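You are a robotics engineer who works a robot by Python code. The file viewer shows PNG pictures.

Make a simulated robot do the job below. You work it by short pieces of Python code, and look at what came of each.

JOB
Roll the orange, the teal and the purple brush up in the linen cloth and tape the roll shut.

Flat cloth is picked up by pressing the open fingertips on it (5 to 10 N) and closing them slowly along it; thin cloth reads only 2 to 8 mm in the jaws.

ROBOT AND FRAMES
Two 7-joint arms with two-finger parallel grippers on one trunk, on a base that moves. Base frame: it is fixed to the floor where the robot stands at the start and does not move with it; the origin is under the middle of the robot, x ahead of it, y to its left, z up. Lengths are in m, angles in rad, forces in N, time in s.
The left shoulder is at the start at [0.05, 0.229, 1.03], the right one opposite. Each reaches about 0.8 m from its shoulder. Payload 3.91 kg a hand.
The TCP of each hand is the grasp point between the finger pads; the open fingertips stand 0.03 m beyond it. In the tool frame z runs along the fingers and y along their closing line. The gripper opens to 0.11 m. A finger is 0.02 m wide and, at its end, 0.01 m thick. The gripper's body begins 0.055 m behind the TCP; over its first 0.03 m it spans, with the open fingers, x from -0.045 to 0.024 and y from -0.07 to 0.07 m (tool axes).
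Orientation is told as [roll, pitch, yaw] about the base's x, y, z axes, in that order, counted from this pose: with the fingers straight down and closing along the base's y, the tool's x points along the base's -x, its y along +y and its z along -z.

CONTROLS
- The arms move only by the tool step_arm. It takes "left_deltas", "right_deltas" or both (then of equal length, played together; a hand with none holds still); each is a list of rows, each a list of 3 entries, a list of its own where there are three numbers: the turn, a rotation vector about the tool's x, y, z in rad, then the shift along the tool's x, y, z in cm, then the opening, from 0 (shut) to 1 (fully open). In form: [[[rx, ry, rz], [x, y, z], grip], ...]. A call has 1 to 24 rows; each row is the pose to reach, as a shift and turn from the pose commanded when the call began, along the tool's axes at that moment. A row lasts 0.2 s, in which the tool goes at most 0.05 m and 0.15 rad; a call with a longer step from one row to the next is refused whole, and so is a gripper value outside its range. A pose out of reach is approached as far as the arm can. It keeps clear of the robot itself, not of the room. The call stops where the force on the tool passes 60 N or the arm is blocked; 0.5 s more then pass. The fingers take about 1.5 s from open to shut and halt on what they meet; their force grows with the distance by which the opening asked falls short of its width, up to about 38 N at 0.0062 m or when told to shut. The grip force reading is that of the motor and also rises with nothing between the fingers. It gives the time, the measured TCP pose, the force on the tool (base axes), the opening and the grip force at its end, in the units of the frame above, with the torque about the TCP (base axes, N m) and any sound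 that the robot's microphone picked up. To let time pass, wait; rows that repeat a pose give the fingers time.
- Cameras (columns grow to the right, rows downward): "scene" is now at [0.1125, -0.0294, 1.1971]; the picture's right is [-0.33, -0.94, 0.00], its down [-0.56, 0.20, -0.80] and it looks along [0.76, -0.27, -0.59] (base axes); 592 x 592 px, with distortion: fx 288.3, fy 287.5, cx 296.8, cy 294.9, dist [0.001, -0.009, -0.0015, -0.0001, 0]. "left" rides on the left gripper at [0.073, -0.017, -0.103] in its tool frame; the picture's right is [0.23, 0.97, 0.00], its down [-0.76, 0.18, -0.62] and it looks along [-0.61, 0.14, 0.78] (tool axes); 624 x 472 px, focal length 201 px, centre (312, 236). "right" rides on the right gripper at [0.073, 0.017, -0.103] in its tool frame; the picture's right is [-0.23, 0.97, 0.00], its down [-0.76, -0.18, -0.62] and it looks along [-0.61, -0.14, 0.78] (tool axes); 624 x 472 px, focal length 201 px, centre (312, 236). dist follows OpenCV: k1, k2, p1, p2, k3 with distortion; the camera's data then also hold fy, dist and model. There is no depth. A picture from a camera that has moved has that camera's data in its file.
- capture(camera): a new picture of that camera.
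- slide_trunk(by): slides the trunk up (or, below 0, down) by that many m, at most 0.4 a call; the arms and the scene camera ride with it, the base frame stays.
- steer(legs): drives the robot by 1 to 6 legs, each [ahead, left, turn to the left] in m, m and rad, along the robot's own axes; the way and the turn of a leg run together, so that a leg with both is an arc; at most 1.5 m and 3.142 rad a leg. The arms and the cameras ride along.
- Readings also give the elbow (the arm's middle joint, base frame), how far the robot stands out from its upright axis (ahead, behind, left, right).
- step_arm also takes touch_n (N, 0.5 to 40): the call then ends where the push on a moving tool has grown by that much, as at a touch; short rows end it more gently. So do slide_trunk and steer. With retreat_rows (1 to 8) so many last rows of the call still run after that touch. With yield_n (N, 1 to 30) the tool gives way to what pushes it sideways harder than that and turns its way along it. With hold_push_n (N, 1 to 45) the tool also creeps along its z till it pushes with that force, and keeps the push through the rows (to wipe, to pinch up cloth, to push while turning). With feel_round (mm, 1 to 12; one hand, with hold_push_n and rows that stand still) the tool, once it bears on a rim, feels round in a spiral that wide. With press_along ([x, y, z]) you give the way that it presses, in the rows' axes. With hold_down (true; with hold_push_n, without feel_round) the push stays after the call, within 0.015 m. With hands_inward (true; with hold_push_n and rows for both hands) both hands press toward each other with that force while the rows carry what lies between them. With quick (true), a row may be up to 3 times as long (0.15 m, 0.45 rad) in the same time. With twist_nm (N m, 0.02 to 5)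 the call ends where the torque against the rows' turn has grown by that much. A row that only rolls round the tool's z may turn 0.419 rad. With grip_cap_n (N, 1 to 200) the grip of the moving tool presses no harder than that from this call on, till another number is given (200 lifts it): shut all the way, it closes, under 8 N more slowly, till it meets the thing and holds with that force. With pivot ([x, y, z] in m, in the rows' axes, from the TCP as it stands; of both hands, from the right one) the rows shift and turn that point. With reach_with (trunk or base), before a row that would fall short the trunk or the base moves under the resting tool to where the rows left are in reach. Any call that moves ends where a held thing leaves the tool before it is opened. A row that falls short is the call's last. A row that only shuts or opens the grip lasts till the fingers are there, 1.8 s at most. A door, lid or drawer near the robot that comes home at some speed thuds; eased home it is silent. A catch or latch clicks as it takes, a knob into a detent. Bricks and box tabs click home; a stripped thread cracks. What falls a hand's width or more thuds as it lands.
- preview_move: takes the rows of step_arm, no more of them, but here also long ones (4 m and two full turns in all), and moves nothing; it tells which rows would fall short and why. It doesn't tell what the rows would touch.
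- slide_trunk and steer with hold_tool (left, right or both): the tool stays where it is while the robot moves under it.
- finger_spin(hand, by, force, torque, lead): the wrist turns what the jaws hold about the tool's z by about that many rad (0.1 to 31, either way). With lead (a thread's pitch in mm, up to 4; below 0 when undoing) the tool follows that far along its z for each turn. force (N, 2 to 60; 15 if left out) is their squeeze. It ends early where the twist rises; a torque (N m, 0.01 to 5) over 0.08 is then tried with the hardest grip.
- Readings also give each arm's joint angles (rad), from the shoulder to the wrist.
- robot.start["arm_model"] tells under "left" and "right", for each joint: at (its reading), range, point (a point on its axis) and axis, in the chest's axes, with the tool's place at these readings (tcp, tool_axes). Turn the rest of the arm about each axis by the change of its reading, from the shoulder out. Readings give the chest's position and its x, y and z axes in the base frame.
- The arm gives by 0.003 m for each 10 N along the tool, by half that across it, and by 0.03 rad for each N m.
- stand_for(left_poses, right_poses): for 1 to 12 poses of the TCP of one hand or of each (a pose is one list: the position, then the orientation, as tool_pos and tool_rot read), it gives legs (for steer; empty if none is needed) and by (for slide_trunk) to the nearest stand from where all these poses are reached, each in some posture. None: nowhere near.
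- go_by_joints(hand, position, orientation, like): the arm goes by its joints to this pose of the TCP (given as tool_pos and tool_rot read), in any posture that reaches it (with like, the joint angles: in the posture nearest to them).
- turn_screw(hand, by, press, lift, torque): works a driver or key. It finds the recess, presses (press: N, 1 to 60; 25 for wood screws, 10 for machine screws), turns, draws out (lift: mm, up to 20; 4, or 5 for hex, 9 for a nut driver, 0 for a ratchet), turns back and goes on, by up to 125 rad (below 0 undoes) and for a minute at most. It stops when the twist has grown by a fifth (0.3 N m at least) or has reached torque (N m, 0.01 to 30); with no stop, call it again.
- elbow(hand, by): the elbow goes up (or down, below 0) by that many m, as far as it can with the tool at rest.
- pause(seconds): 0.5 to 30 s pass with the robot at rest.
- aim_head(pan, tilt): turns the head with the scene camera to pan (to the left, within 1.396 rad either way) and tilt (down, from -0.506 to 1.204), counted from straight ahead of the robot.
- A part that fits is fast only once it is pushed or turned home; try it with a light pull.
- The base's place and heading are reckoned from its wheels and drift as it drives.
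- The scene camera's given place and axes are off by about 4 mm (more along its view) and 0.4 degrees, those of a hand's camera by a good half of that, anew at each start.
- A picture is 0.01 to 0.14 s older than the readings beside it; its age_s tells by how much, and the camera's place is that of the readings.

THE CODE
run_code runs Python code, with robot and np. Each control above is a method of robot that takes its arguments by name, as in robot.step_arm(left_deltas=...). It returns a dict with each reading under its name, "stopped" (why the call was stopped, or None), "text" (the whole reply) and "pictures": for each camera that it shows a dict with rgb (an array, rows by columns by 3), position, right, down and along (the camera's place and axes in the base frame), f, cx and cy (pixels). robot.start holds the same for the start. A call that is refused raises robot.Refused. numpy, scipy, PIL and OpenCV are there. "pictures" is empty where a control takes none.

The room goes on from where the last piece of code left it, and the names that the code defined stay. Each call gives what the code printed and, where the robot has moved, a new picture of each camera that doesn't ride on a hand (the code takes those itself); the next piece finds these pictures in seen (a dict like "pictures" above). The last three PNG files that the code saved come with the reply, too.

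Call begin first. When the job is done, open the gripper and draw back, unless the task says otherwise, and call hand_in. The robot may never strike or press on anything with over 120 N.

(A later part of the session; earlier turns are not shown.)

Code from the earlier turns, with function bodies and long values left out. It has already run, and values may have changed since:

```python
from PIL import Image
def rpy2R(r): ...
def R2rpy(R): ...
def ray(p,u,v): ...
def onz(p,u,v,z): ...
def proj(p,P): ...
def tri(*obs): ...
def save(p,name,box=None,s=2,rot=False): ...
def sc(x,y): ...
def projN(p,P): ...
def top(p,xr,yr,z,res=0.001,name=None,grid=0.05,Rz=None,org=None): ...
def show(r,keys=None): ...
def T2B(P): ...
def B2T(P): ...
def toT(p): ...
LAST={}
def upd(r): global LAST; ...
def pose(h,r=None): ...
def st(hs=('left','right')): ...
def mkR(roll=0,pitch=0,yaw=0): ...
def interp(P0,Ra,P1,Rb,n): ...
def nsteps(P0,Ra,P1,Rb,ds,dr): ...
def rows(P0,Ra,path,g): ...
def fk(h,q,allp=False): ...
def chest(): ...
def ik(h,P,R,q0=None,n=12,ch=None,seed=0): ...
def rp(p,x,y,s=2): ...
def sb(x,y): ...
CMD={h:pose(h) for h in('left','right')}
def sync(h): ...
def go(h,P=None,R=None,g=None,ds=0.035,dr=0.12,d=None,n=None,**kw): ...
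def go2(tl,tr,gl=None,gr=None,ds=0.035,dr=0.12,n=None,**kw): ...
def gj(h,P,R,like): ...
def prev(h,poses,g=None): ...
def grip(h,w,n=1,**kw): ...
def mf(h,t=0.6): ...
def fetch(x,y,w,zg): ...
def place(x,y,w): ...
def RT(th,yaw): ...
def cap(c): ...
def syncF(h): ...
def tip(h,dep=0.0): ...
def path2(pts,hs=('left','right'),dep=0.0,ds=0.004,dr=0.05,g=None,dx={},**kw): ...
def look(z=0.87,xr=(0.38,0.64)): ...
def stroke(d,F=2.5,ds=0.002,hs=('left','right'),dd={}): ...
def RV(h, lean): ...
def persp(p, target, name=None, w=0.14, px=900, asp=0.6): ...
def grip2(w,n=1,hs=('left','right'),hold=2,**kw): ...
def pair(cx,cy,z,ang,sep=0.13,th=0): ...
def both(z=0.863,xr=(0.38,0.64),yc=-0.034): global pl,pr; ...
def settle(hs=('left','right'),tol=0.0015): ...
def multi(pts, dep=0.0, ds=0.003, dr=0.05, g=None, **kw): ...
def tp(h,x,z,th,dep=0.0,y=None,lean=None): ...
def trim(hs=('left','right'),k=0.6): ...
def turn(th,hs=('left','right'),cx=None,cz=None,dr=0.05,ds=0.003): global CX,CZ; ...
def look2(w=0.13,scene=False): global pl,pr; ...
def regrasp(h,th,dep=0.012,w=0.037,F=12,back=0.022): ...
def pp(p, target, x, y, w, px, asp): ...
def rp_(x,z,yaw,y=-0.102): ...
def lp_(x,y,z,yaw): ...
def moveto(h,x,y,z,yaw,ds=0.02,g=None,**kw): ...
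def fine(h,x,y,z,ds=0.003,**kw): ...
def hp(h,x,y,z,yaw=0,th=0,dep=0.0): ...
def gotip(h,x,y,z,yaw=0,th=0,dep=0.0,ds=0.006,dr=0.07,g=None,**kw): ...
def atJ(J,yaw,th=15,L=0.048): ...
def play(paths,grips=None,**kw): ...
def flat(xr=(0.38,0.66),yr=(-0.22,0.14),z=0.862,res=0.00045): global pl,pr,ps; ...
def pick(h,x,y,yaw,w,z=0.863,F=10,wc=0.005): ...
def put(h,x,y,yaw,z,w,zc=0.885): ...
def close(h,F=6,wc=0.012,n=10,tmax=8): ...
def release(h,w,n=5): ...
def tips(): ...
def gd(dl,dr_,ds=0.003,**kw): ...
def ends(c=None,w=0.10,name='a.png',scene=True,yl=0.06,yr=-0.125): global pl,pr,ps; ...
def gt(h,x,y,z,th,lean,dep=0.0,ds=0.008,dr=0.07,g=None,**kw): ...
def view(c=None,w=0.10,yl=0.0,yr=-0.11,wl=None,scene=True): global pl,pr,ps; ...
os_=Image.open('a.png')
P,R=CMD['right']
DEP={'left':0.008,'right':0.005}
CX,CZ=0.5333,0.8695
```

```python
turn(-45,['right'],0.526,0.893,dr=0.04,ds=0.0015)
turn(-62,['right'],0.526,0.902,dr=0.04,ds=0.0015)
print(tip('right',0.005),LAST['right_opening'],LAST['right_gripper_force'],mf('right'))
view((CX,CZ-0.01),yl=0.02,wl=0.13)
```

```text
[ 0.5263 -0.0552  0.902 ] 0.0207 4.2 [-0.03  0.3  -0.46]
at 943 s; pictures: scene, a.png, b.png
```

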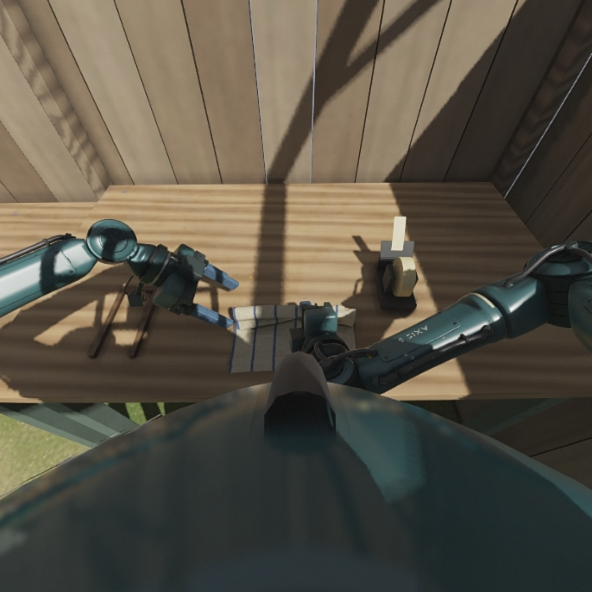

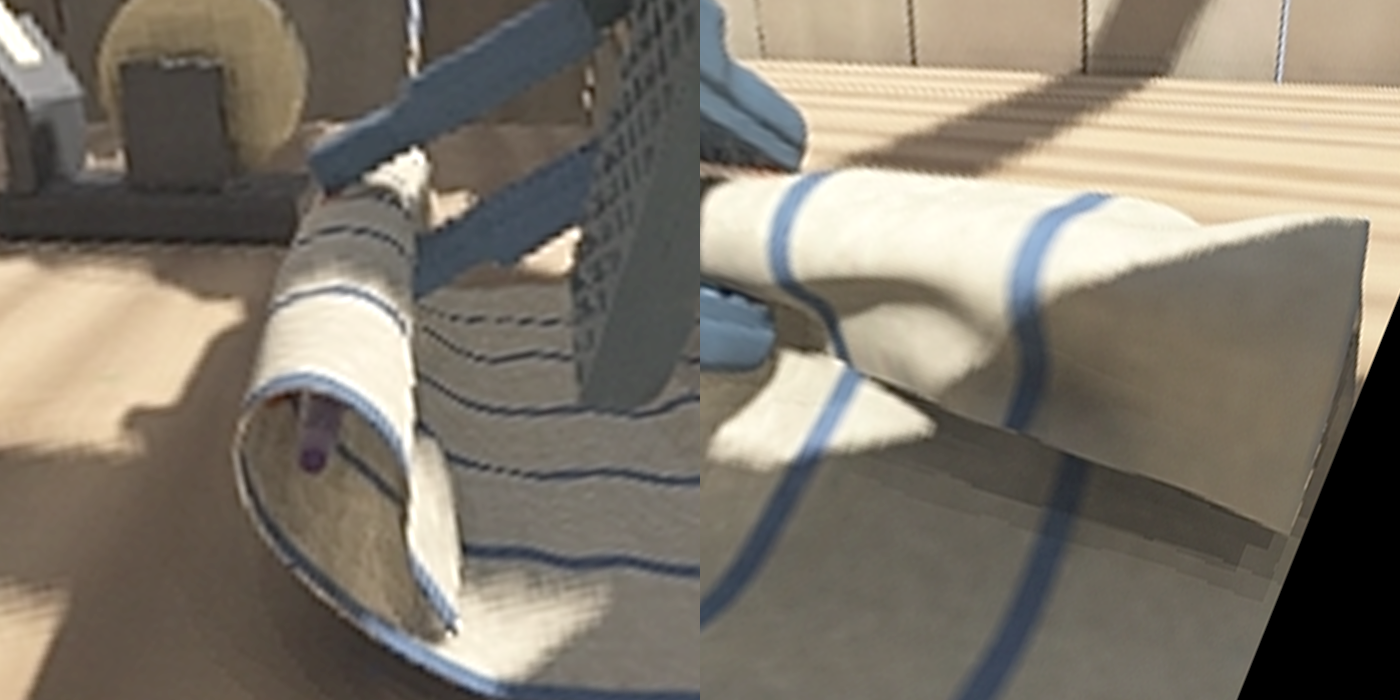

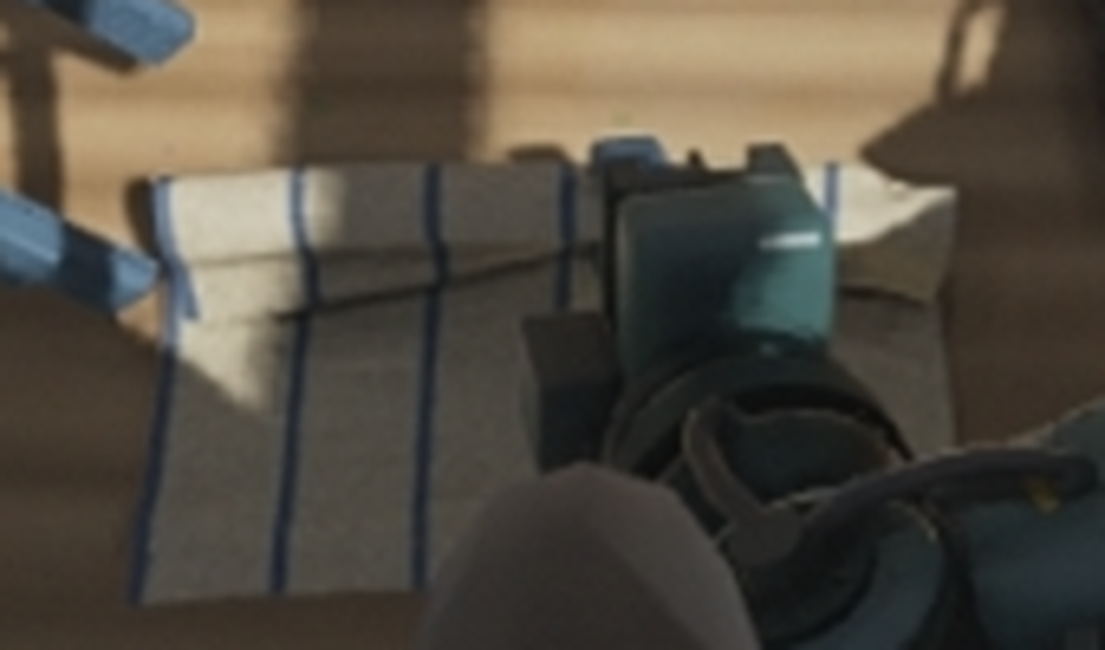

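```python
CX,CZ=tip('right',0.005)[[0,2]]
LN={'left':13,'right':10};DEP['left']=0.007
gt('left',CX+0.01,0.07,0.94,25,20,ds=0.012,dr=0.1,g=0.04)
gt('left',CX,0.03,CZ,48,LN['left'],dep=-0.03,ds=0.012,dr=0.1)
gt('left',CX,-0.012,CZ,48,LN['left'],dep=-0.022,ds=0.008);settle(['left']);trim(['left'],0.6)
print(tip('left',-0.022),CX,CZ)
gt('left',CX,-0.012,CZ,48,LN['left'],dep=0.007,ds=0.003,touch_n=2)
print(tip('left',0.007),mf('left'),mf('right'),LAST['left_joint angles'])
view((CX,CZ-0.008),yl=0.03,yr=-0.10,wl=0.13,w=0.12)
```

```text
[ 0.5264 -0.0138  0.9018] 0.5264 0.9018
[ 0.5281 -0.0122  0.9013] [-0.19  0.12 -0.16] [-0.2   0.16 -0.87] [1.204, 0.103, -1.442, 0.766, 1.967, -1.866, -0.763]
at 956 s; pictures: scene, a.png, b.png
```

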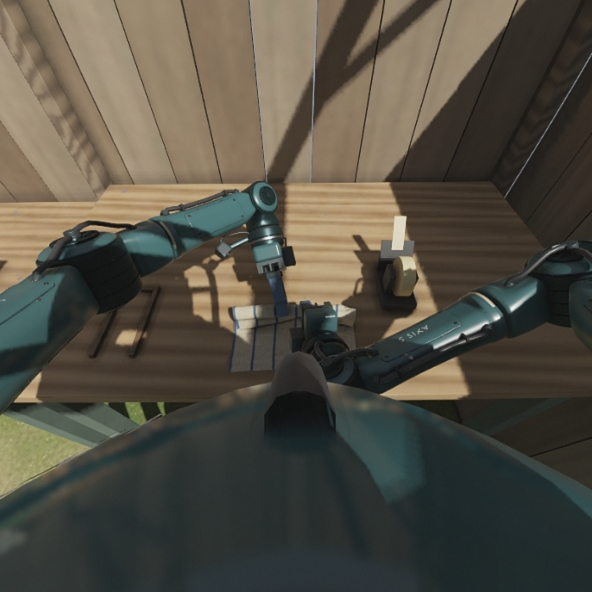

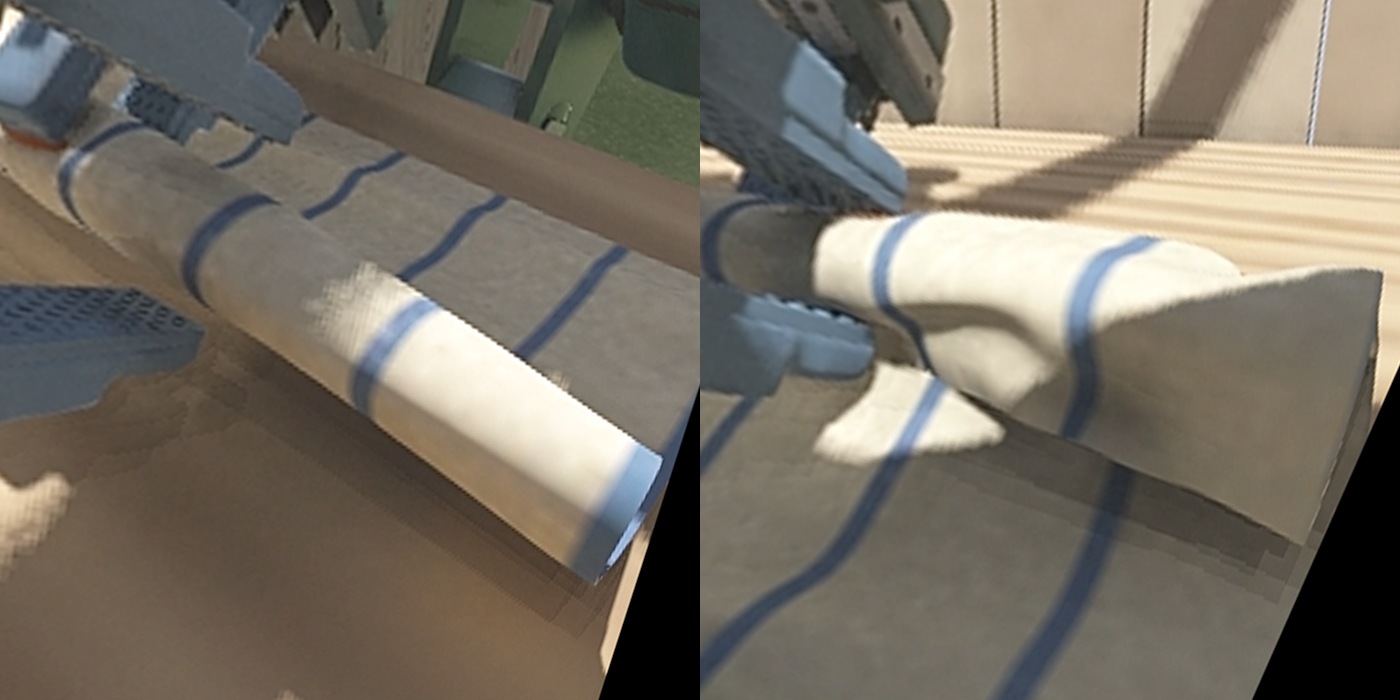

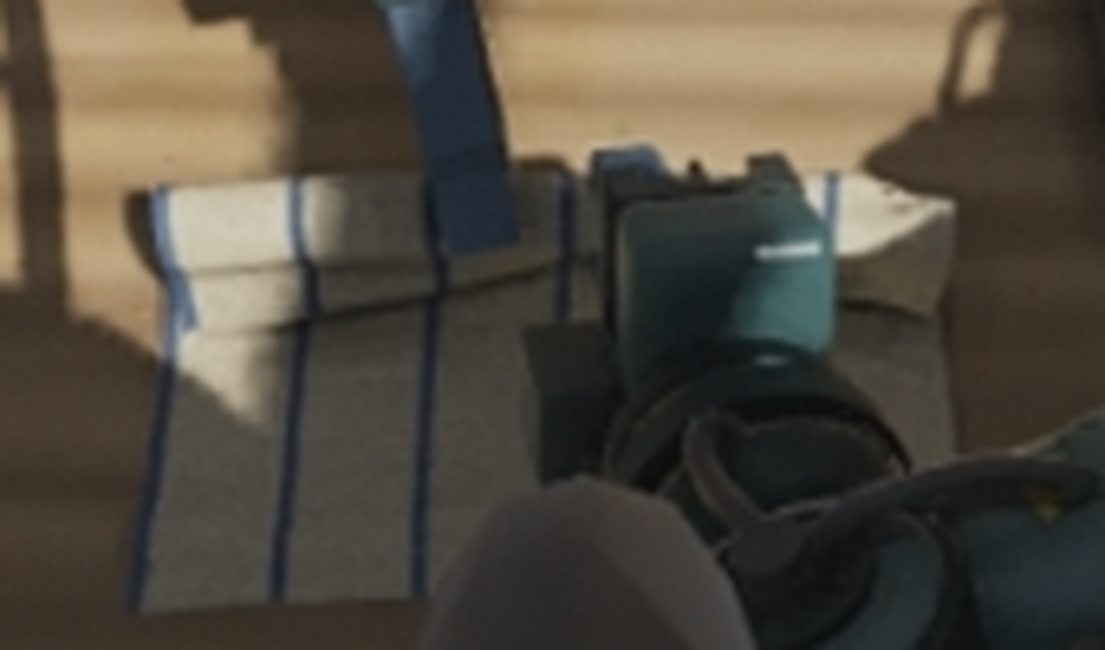

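```python
go('left',d=[-0.0012,0,0.0003],ds=0.001)
close('left',F=4,wc=0.016,n=14)
print(tip('left',0.007),mf('left'),mf('right'),LAST['right_opening'])
view((CX,CZ-0.008),yl=0.0,yr=-0.10,wl=0.10,w=0.12)
```

```text
closed left 0.0231 3.8 [1.3 0.6 0.5]
[ 0.5249 -0.0118  0.9016] [ 1.2  -0.22 -0.3 ] [-1.03  0.36 -0.04] 0.0207
at 964 s; pictures: scene, a.png, b.png
```

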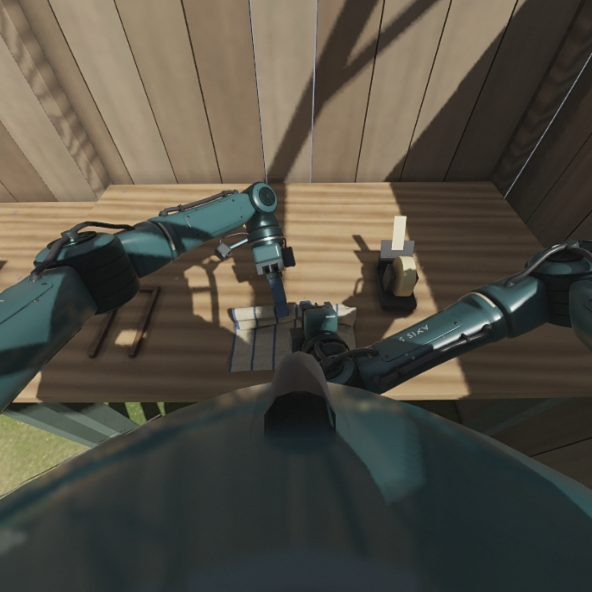

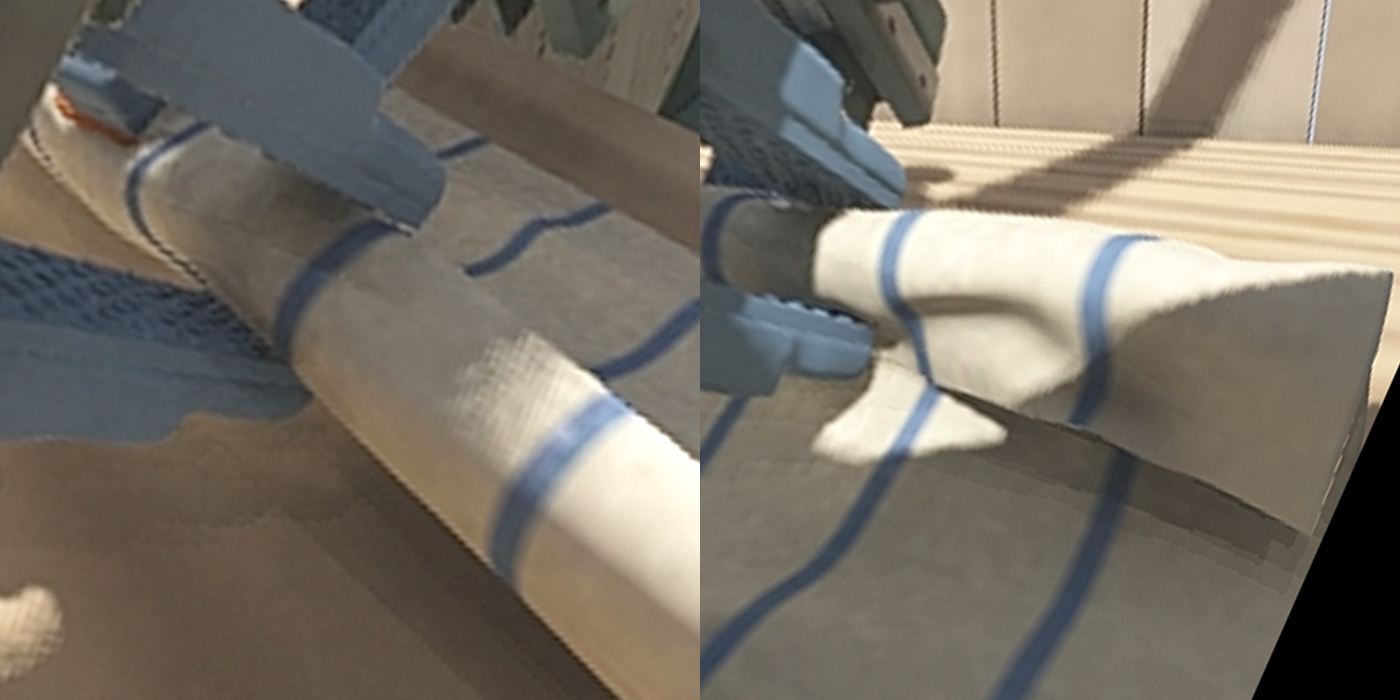

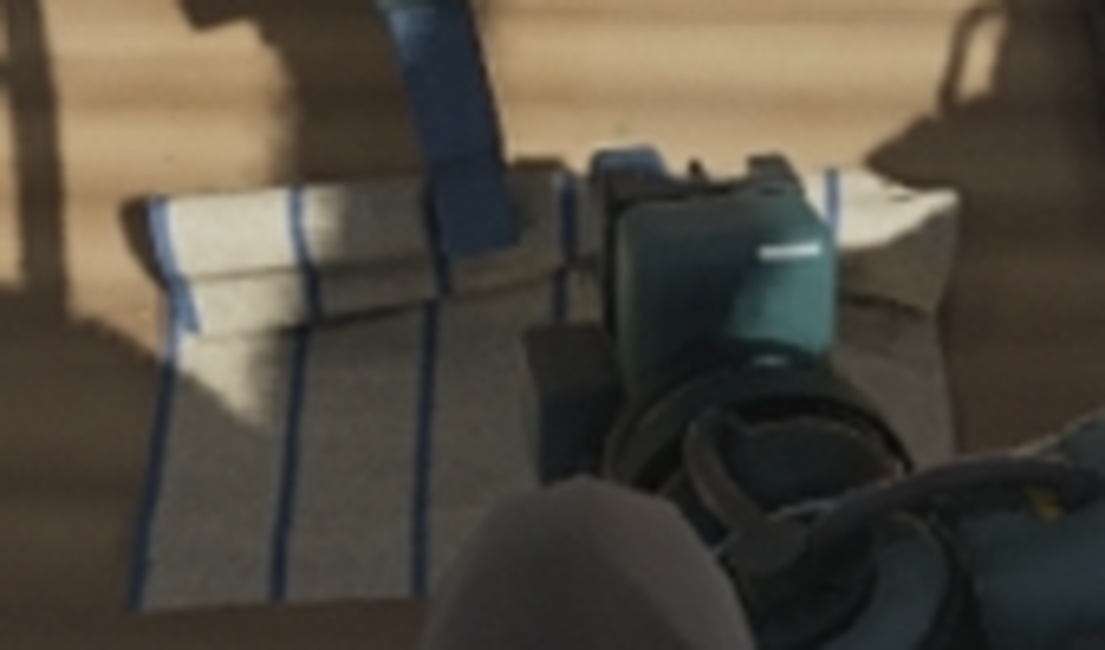

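```python
go('left',d=[0.001,0,0],ds=0.001)
release('right',0.036,n=8)
gt('right',CX,-0.055,CZ,-62,10,dep=-0.025,ds=0.004)
print(LAST['left_opening'],LAST['left_gripper_force'],mf('left'))
view((CX,CZ-0.008),yl=-0.02,yr=-0.10,wl=0.12,w=0.13)
```

```text
STOP: stopped in row 1 (left hand): the held thing left the tool; the commanded pose is now the 
0.0155 0.0 [ 0.01 -0.03  0.02]
at 973 s; pictures: scene, a.png, b.png
```

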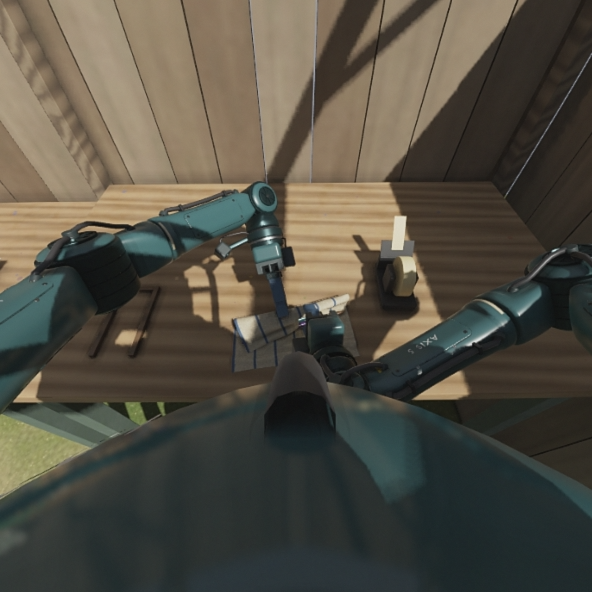

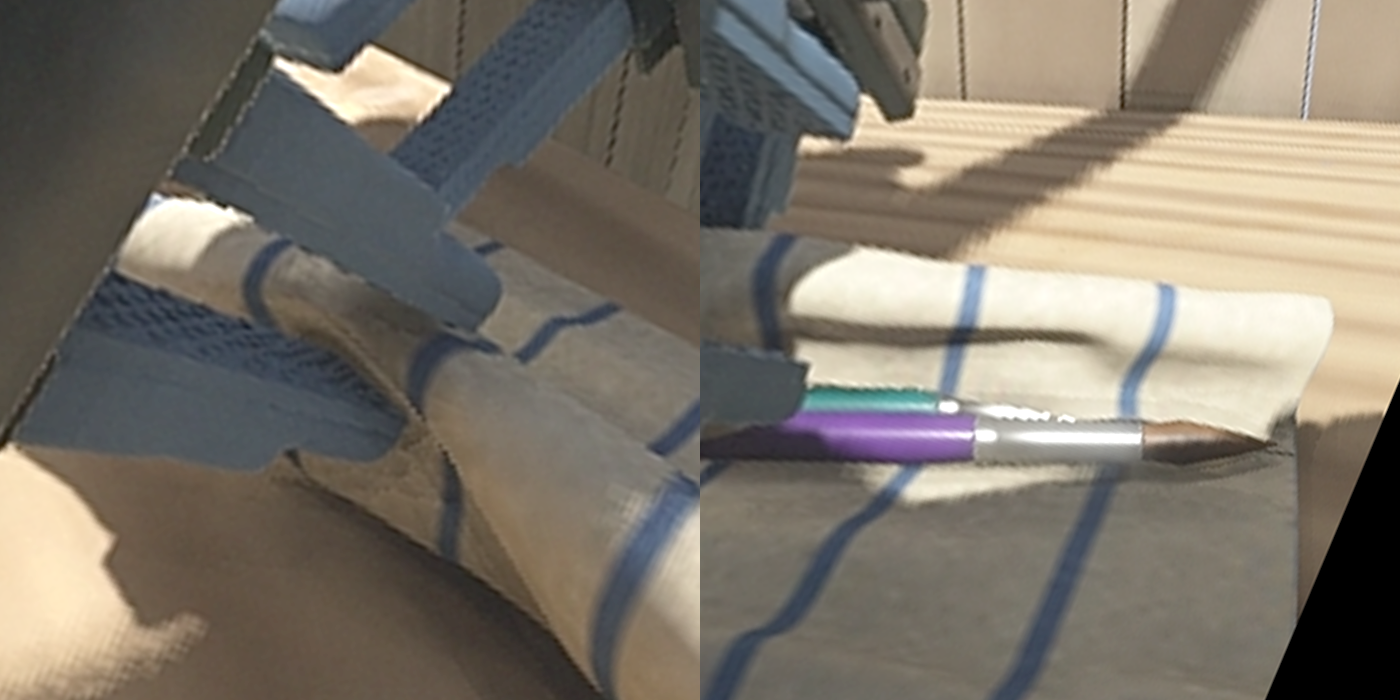

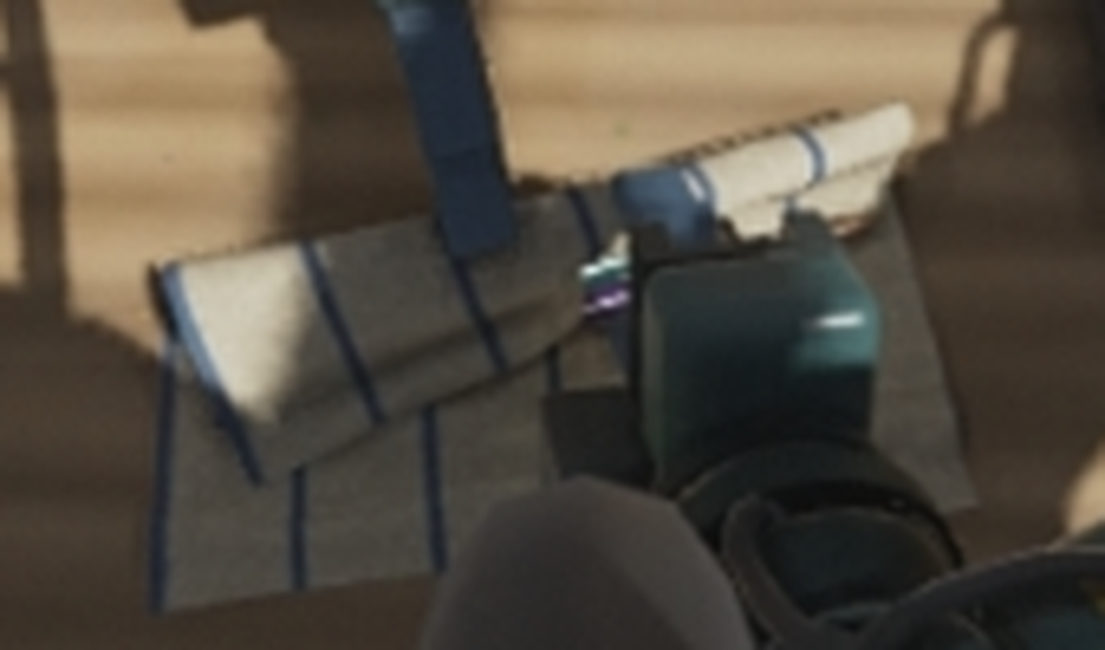

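```python
sync('left')
gt('right',0.47,-0.13,0.94,-45,10,ds=0.012)
gt('right',0.50,-0.175,0.925,-10,15,ds=0.012,g=0.08)
pl=cap('left');pr=cap('right');ps=cap('scene')
save(pr,'right.png',(120,40,500,320),s=3,rot=True);save(pl,'left.png',(120,0,500,320),s=3,rot=True)
u,v=proj(ps,[0.52,-0.035,0.88]).astype(int);save(ps,'b.png',(u-85,v-45,u+85,v+65),6.5)
```

```text
at 977 s; pictures: scene, right.png, left.png, b.png
```

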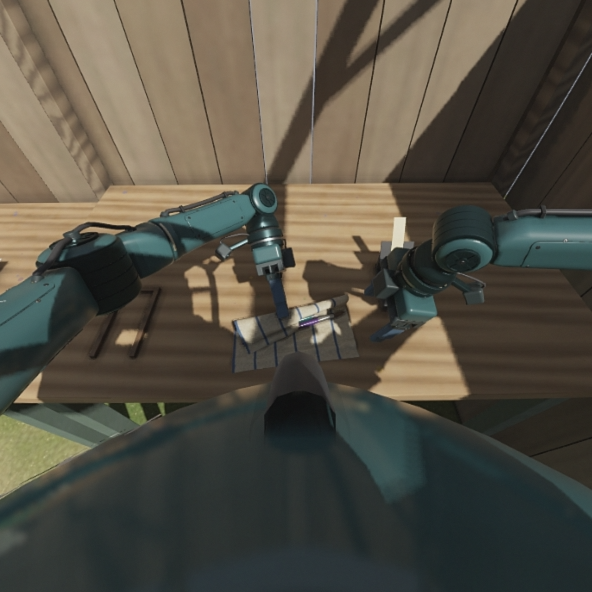

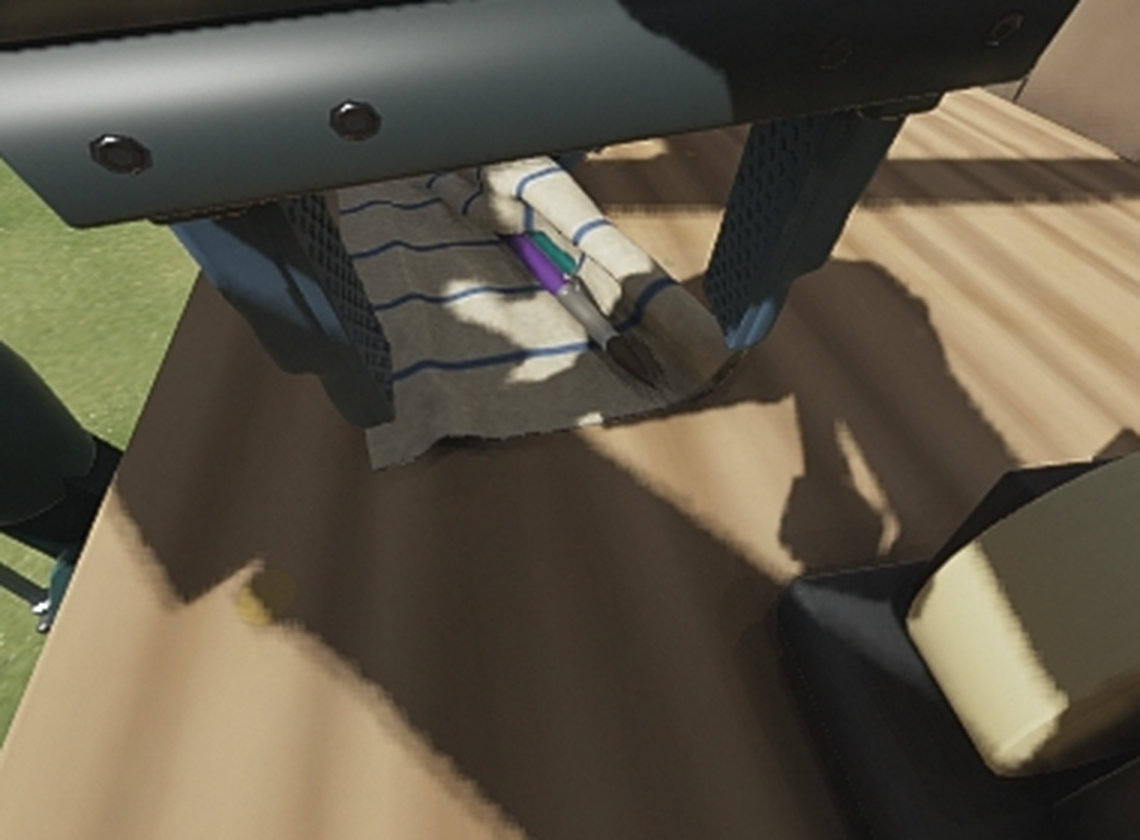

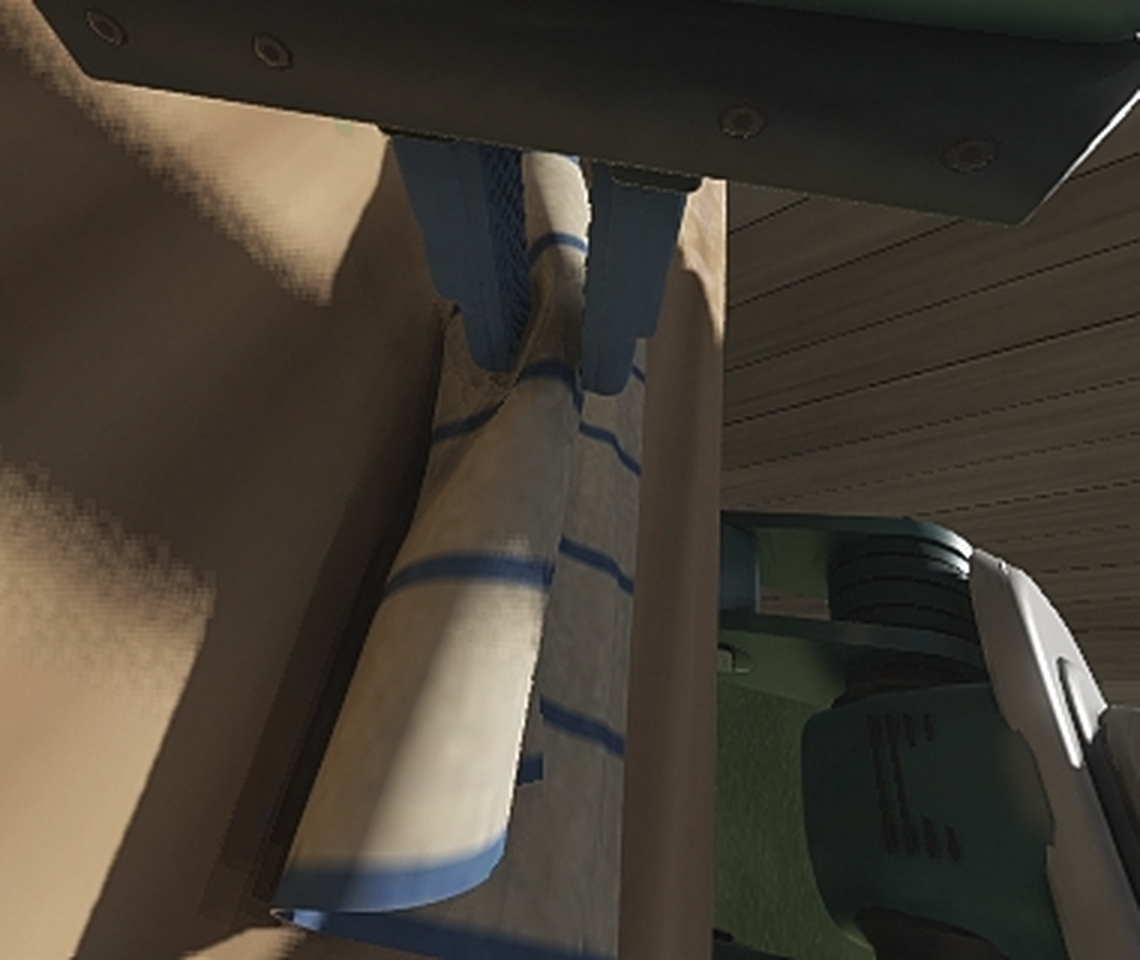

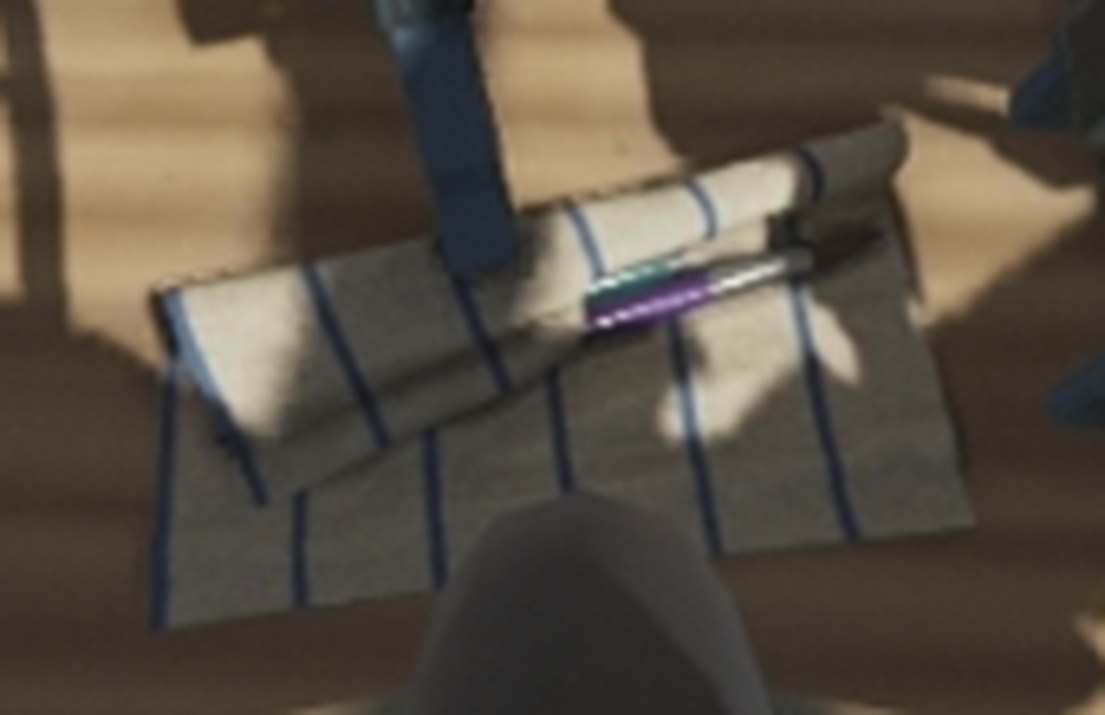

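```python
c=tip('left',0.007);print(c)
gt('left',0.54,-0.012,0.890,42,13,dep=0.007,ds=0.002,dr=0.04,touch_n=2)
gt('left',0.553,-0.012,0.880,25,10,dep=0.007,ds=0.002,dr=0.04,touch_n=2)
gt('left',0.560,-0.012,0.874,10,5,dep=0.007,ds=0.002,dr=0.04,touch_n=2)
print(tip('left'))
pl=cap('left');pr=cap('right');ps=cap('scene')
save(pr,'right.png',(120,40,500,320),s=3,rot=True);save(pl,'left.png',(120,0,500,320),s=3,rot=True)
u,v=proj(ps,[0.52,-0.035,0.88]).astype(int);save(ps,'b.png',(u-85,v-45,u+85,v+65),6.5)
```

```text
[ 0.5264 -0.0123  0.9018]
STOP: stopped in row 7 (left hand): the force on the tool changed by as much as was asked; the c
[ 0.558  -0.0126  0.867 ]
at 983 s; pictures: scene, right.png, left.png, b.png
```

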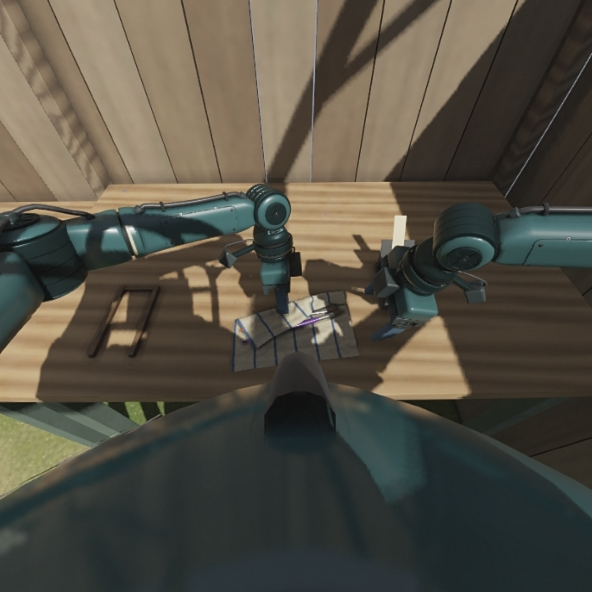

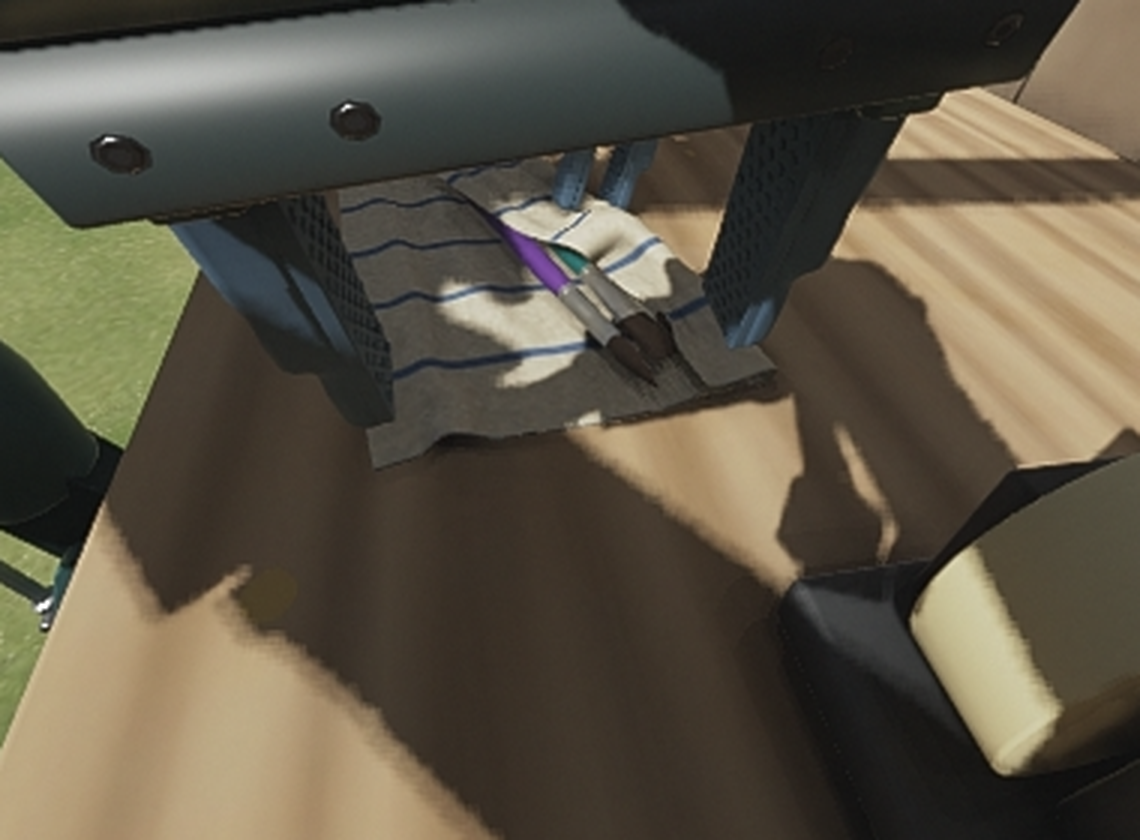

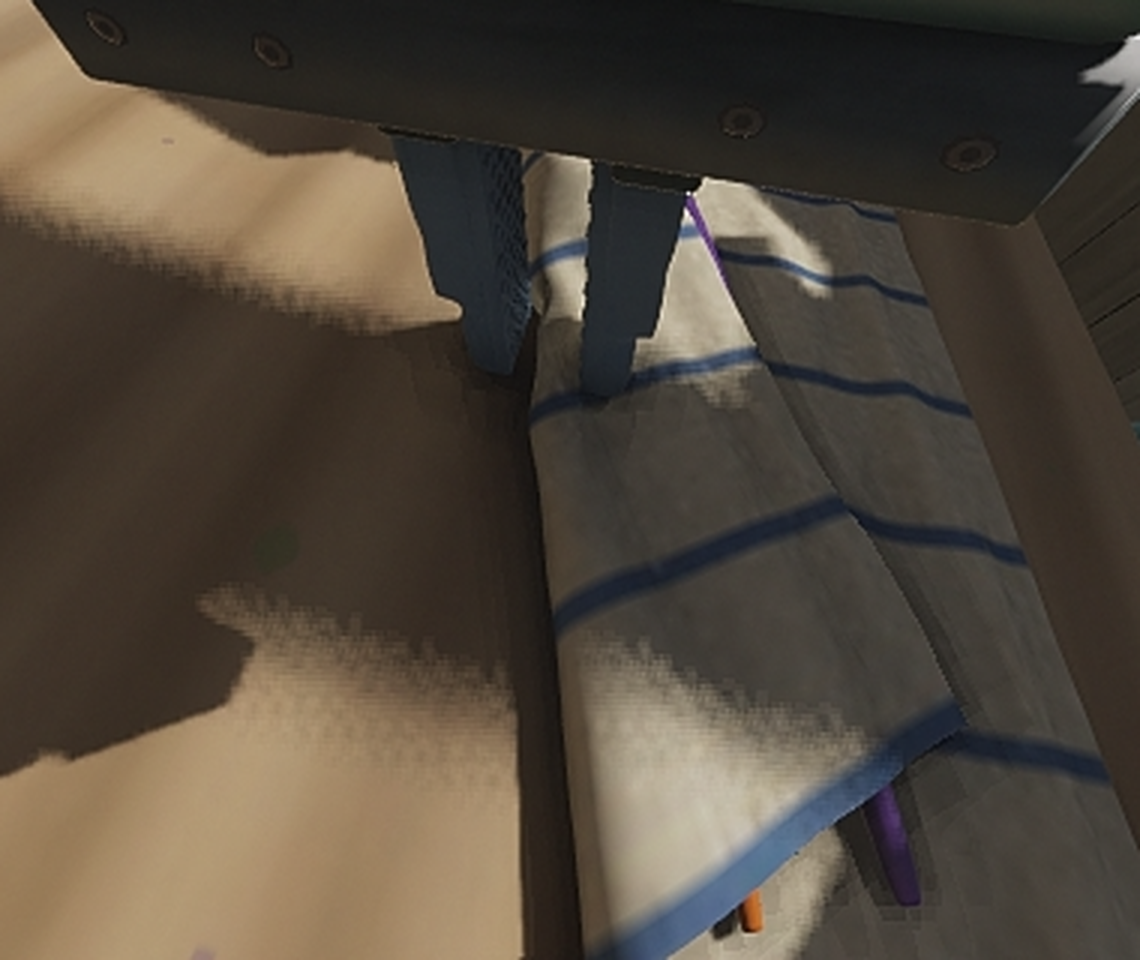

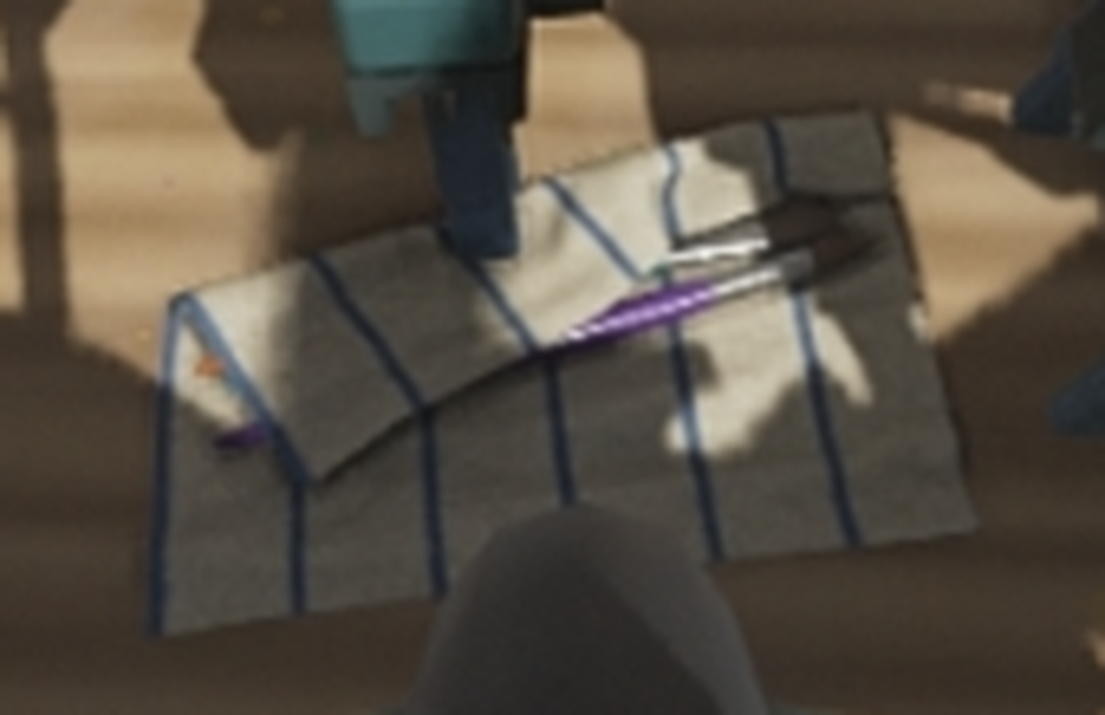

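```python
sync('left');sync('right')
grip('left',0.02,n=3,grip_cap_n=200)
go('left',d=[0,0,0.04],ds=0.006)
gt('left',0.53,0.09,0.95,0,0,ds=0.02,g=0.10);gt('right',0.53,-0.15,0.96,0,0,ds=0.02,g=0.10);settle()
flat(xr=(0.40,0.64),yr=(-0.18,0.12),z=0.866,res=0.0004)
```

```text
at 990 s; pictures: scene, a.png, b.png
```

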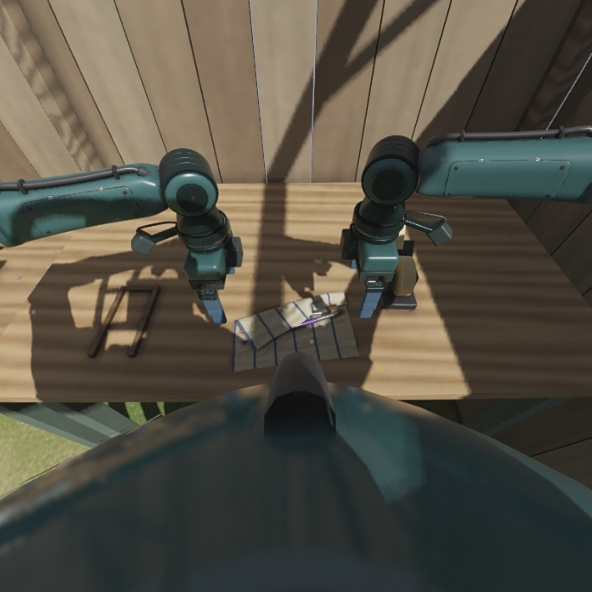

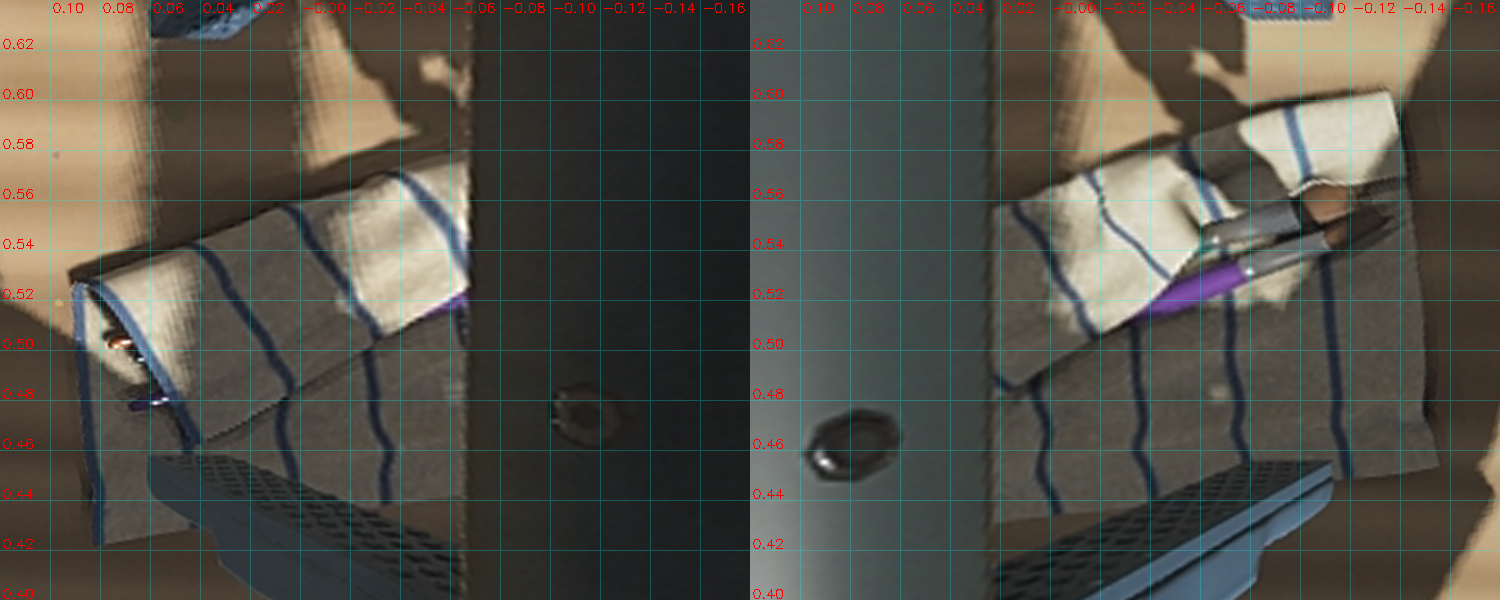

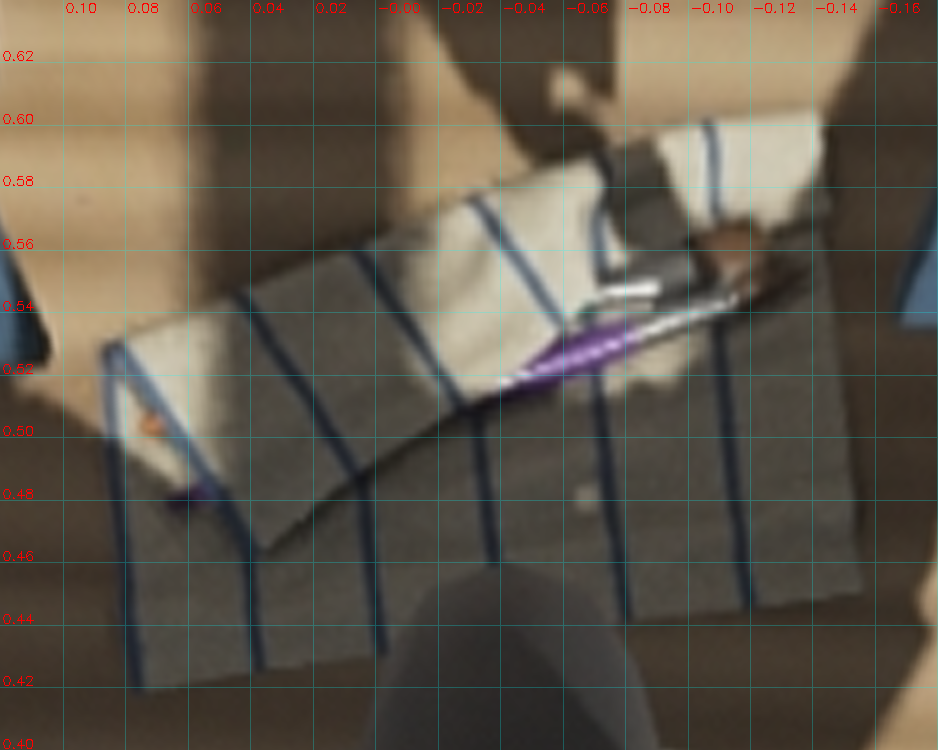

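```python
moveto('left',0.4783,0.067,0.885,20,g=0.014,ds=0.015);settle(['left']);trim(['left'],0.7)
pl=cap('left');top(pl,(0.44,0.53),(0.02,0.11),0.866,res=0.0001,grid=0.01,name='a.png');print(tip('left'))
```

```text
[0.4764 0.068  0.8833]
at 992 s; pictures: scene, a.png
```

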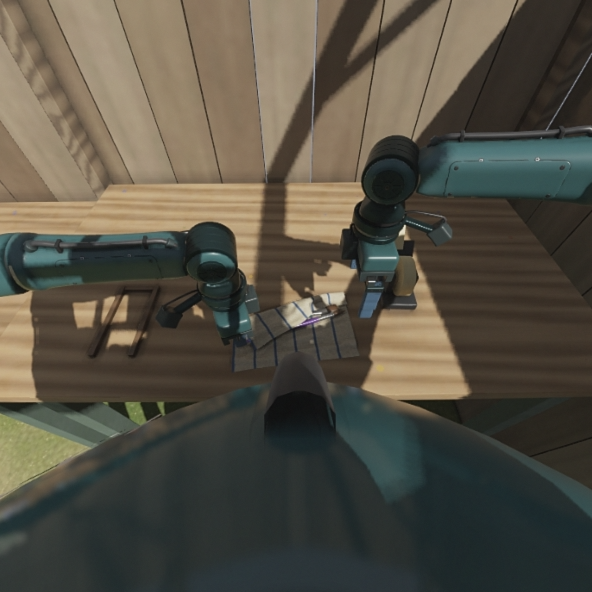

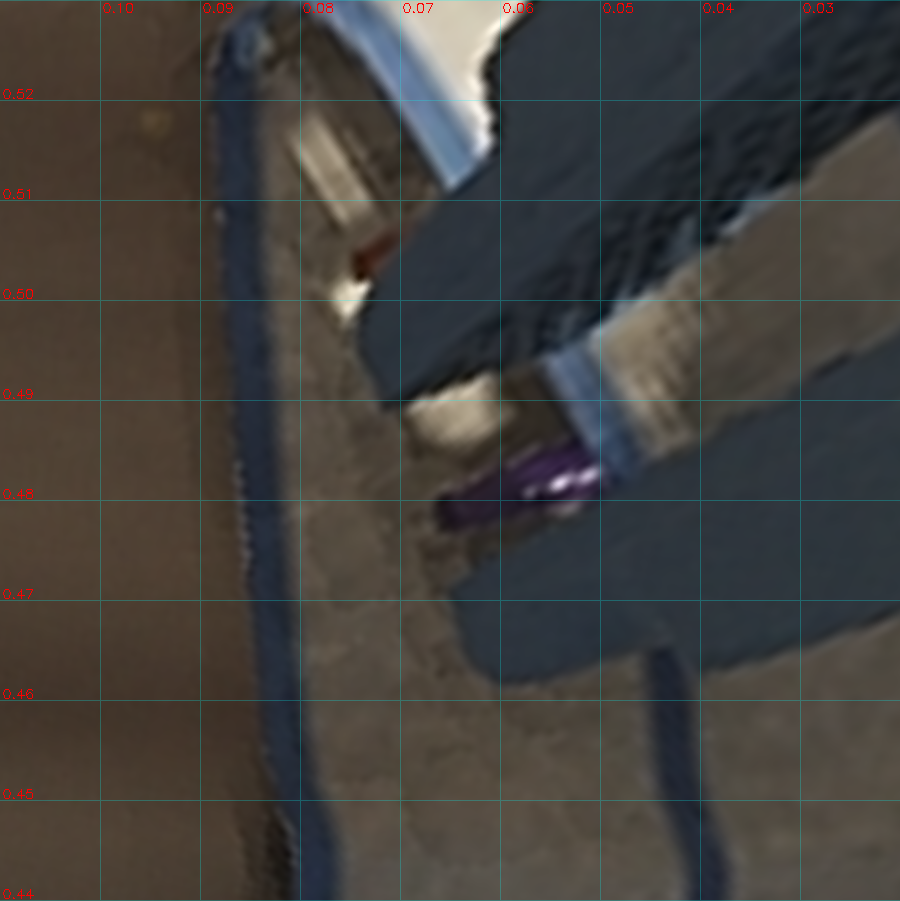

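```python
e=np.array([0.479,0.0648,0.870])-tip('left');go('left',d=e*[0.8,0.8,1],ds=0.003,touch_n=2);print(tip('left'))
go('left',d=[0,0,0.8628-tip('left')[2]],ds=0.0012,touch_n=1.5);print(tip('left'))
close('left',F=15,wc=0.001,n=8)
go('left',d=[0.0,0,0.025],ds=0.0025)
st(['left'])
pl=cap('left');pr=cap('right');ps=cap('scene')
save(pr,'right.png',(120,40,500,320),s=3,rot=True)
u,v=proj(ps,[0.53,-0.035,0.88]).astype(int);save(ps,'b.png',(u-85,v-55,u+85,v+55),6.5)
```

```text
[0.4792 0.0654 0.8717]
STOP: stopped in row 6 (left hand): the force on the tool changed by as much as was asked; the c
[0.48   0.0649 0.8655]
closed left 0.0053 16.4 [-0.1  0.7 -1.3]
left pos [0.4806 0.0645 0.9195] rpy [ 0.01  -0.004 -1.224] F [-0.2 -0.1 -0.7] M [ 0.01 -0.01 -0.01] open 0.0053 gf 16.3
  t 1000.6 stopped None
at 1001 s; pictures: scene, right.png, b.png
```

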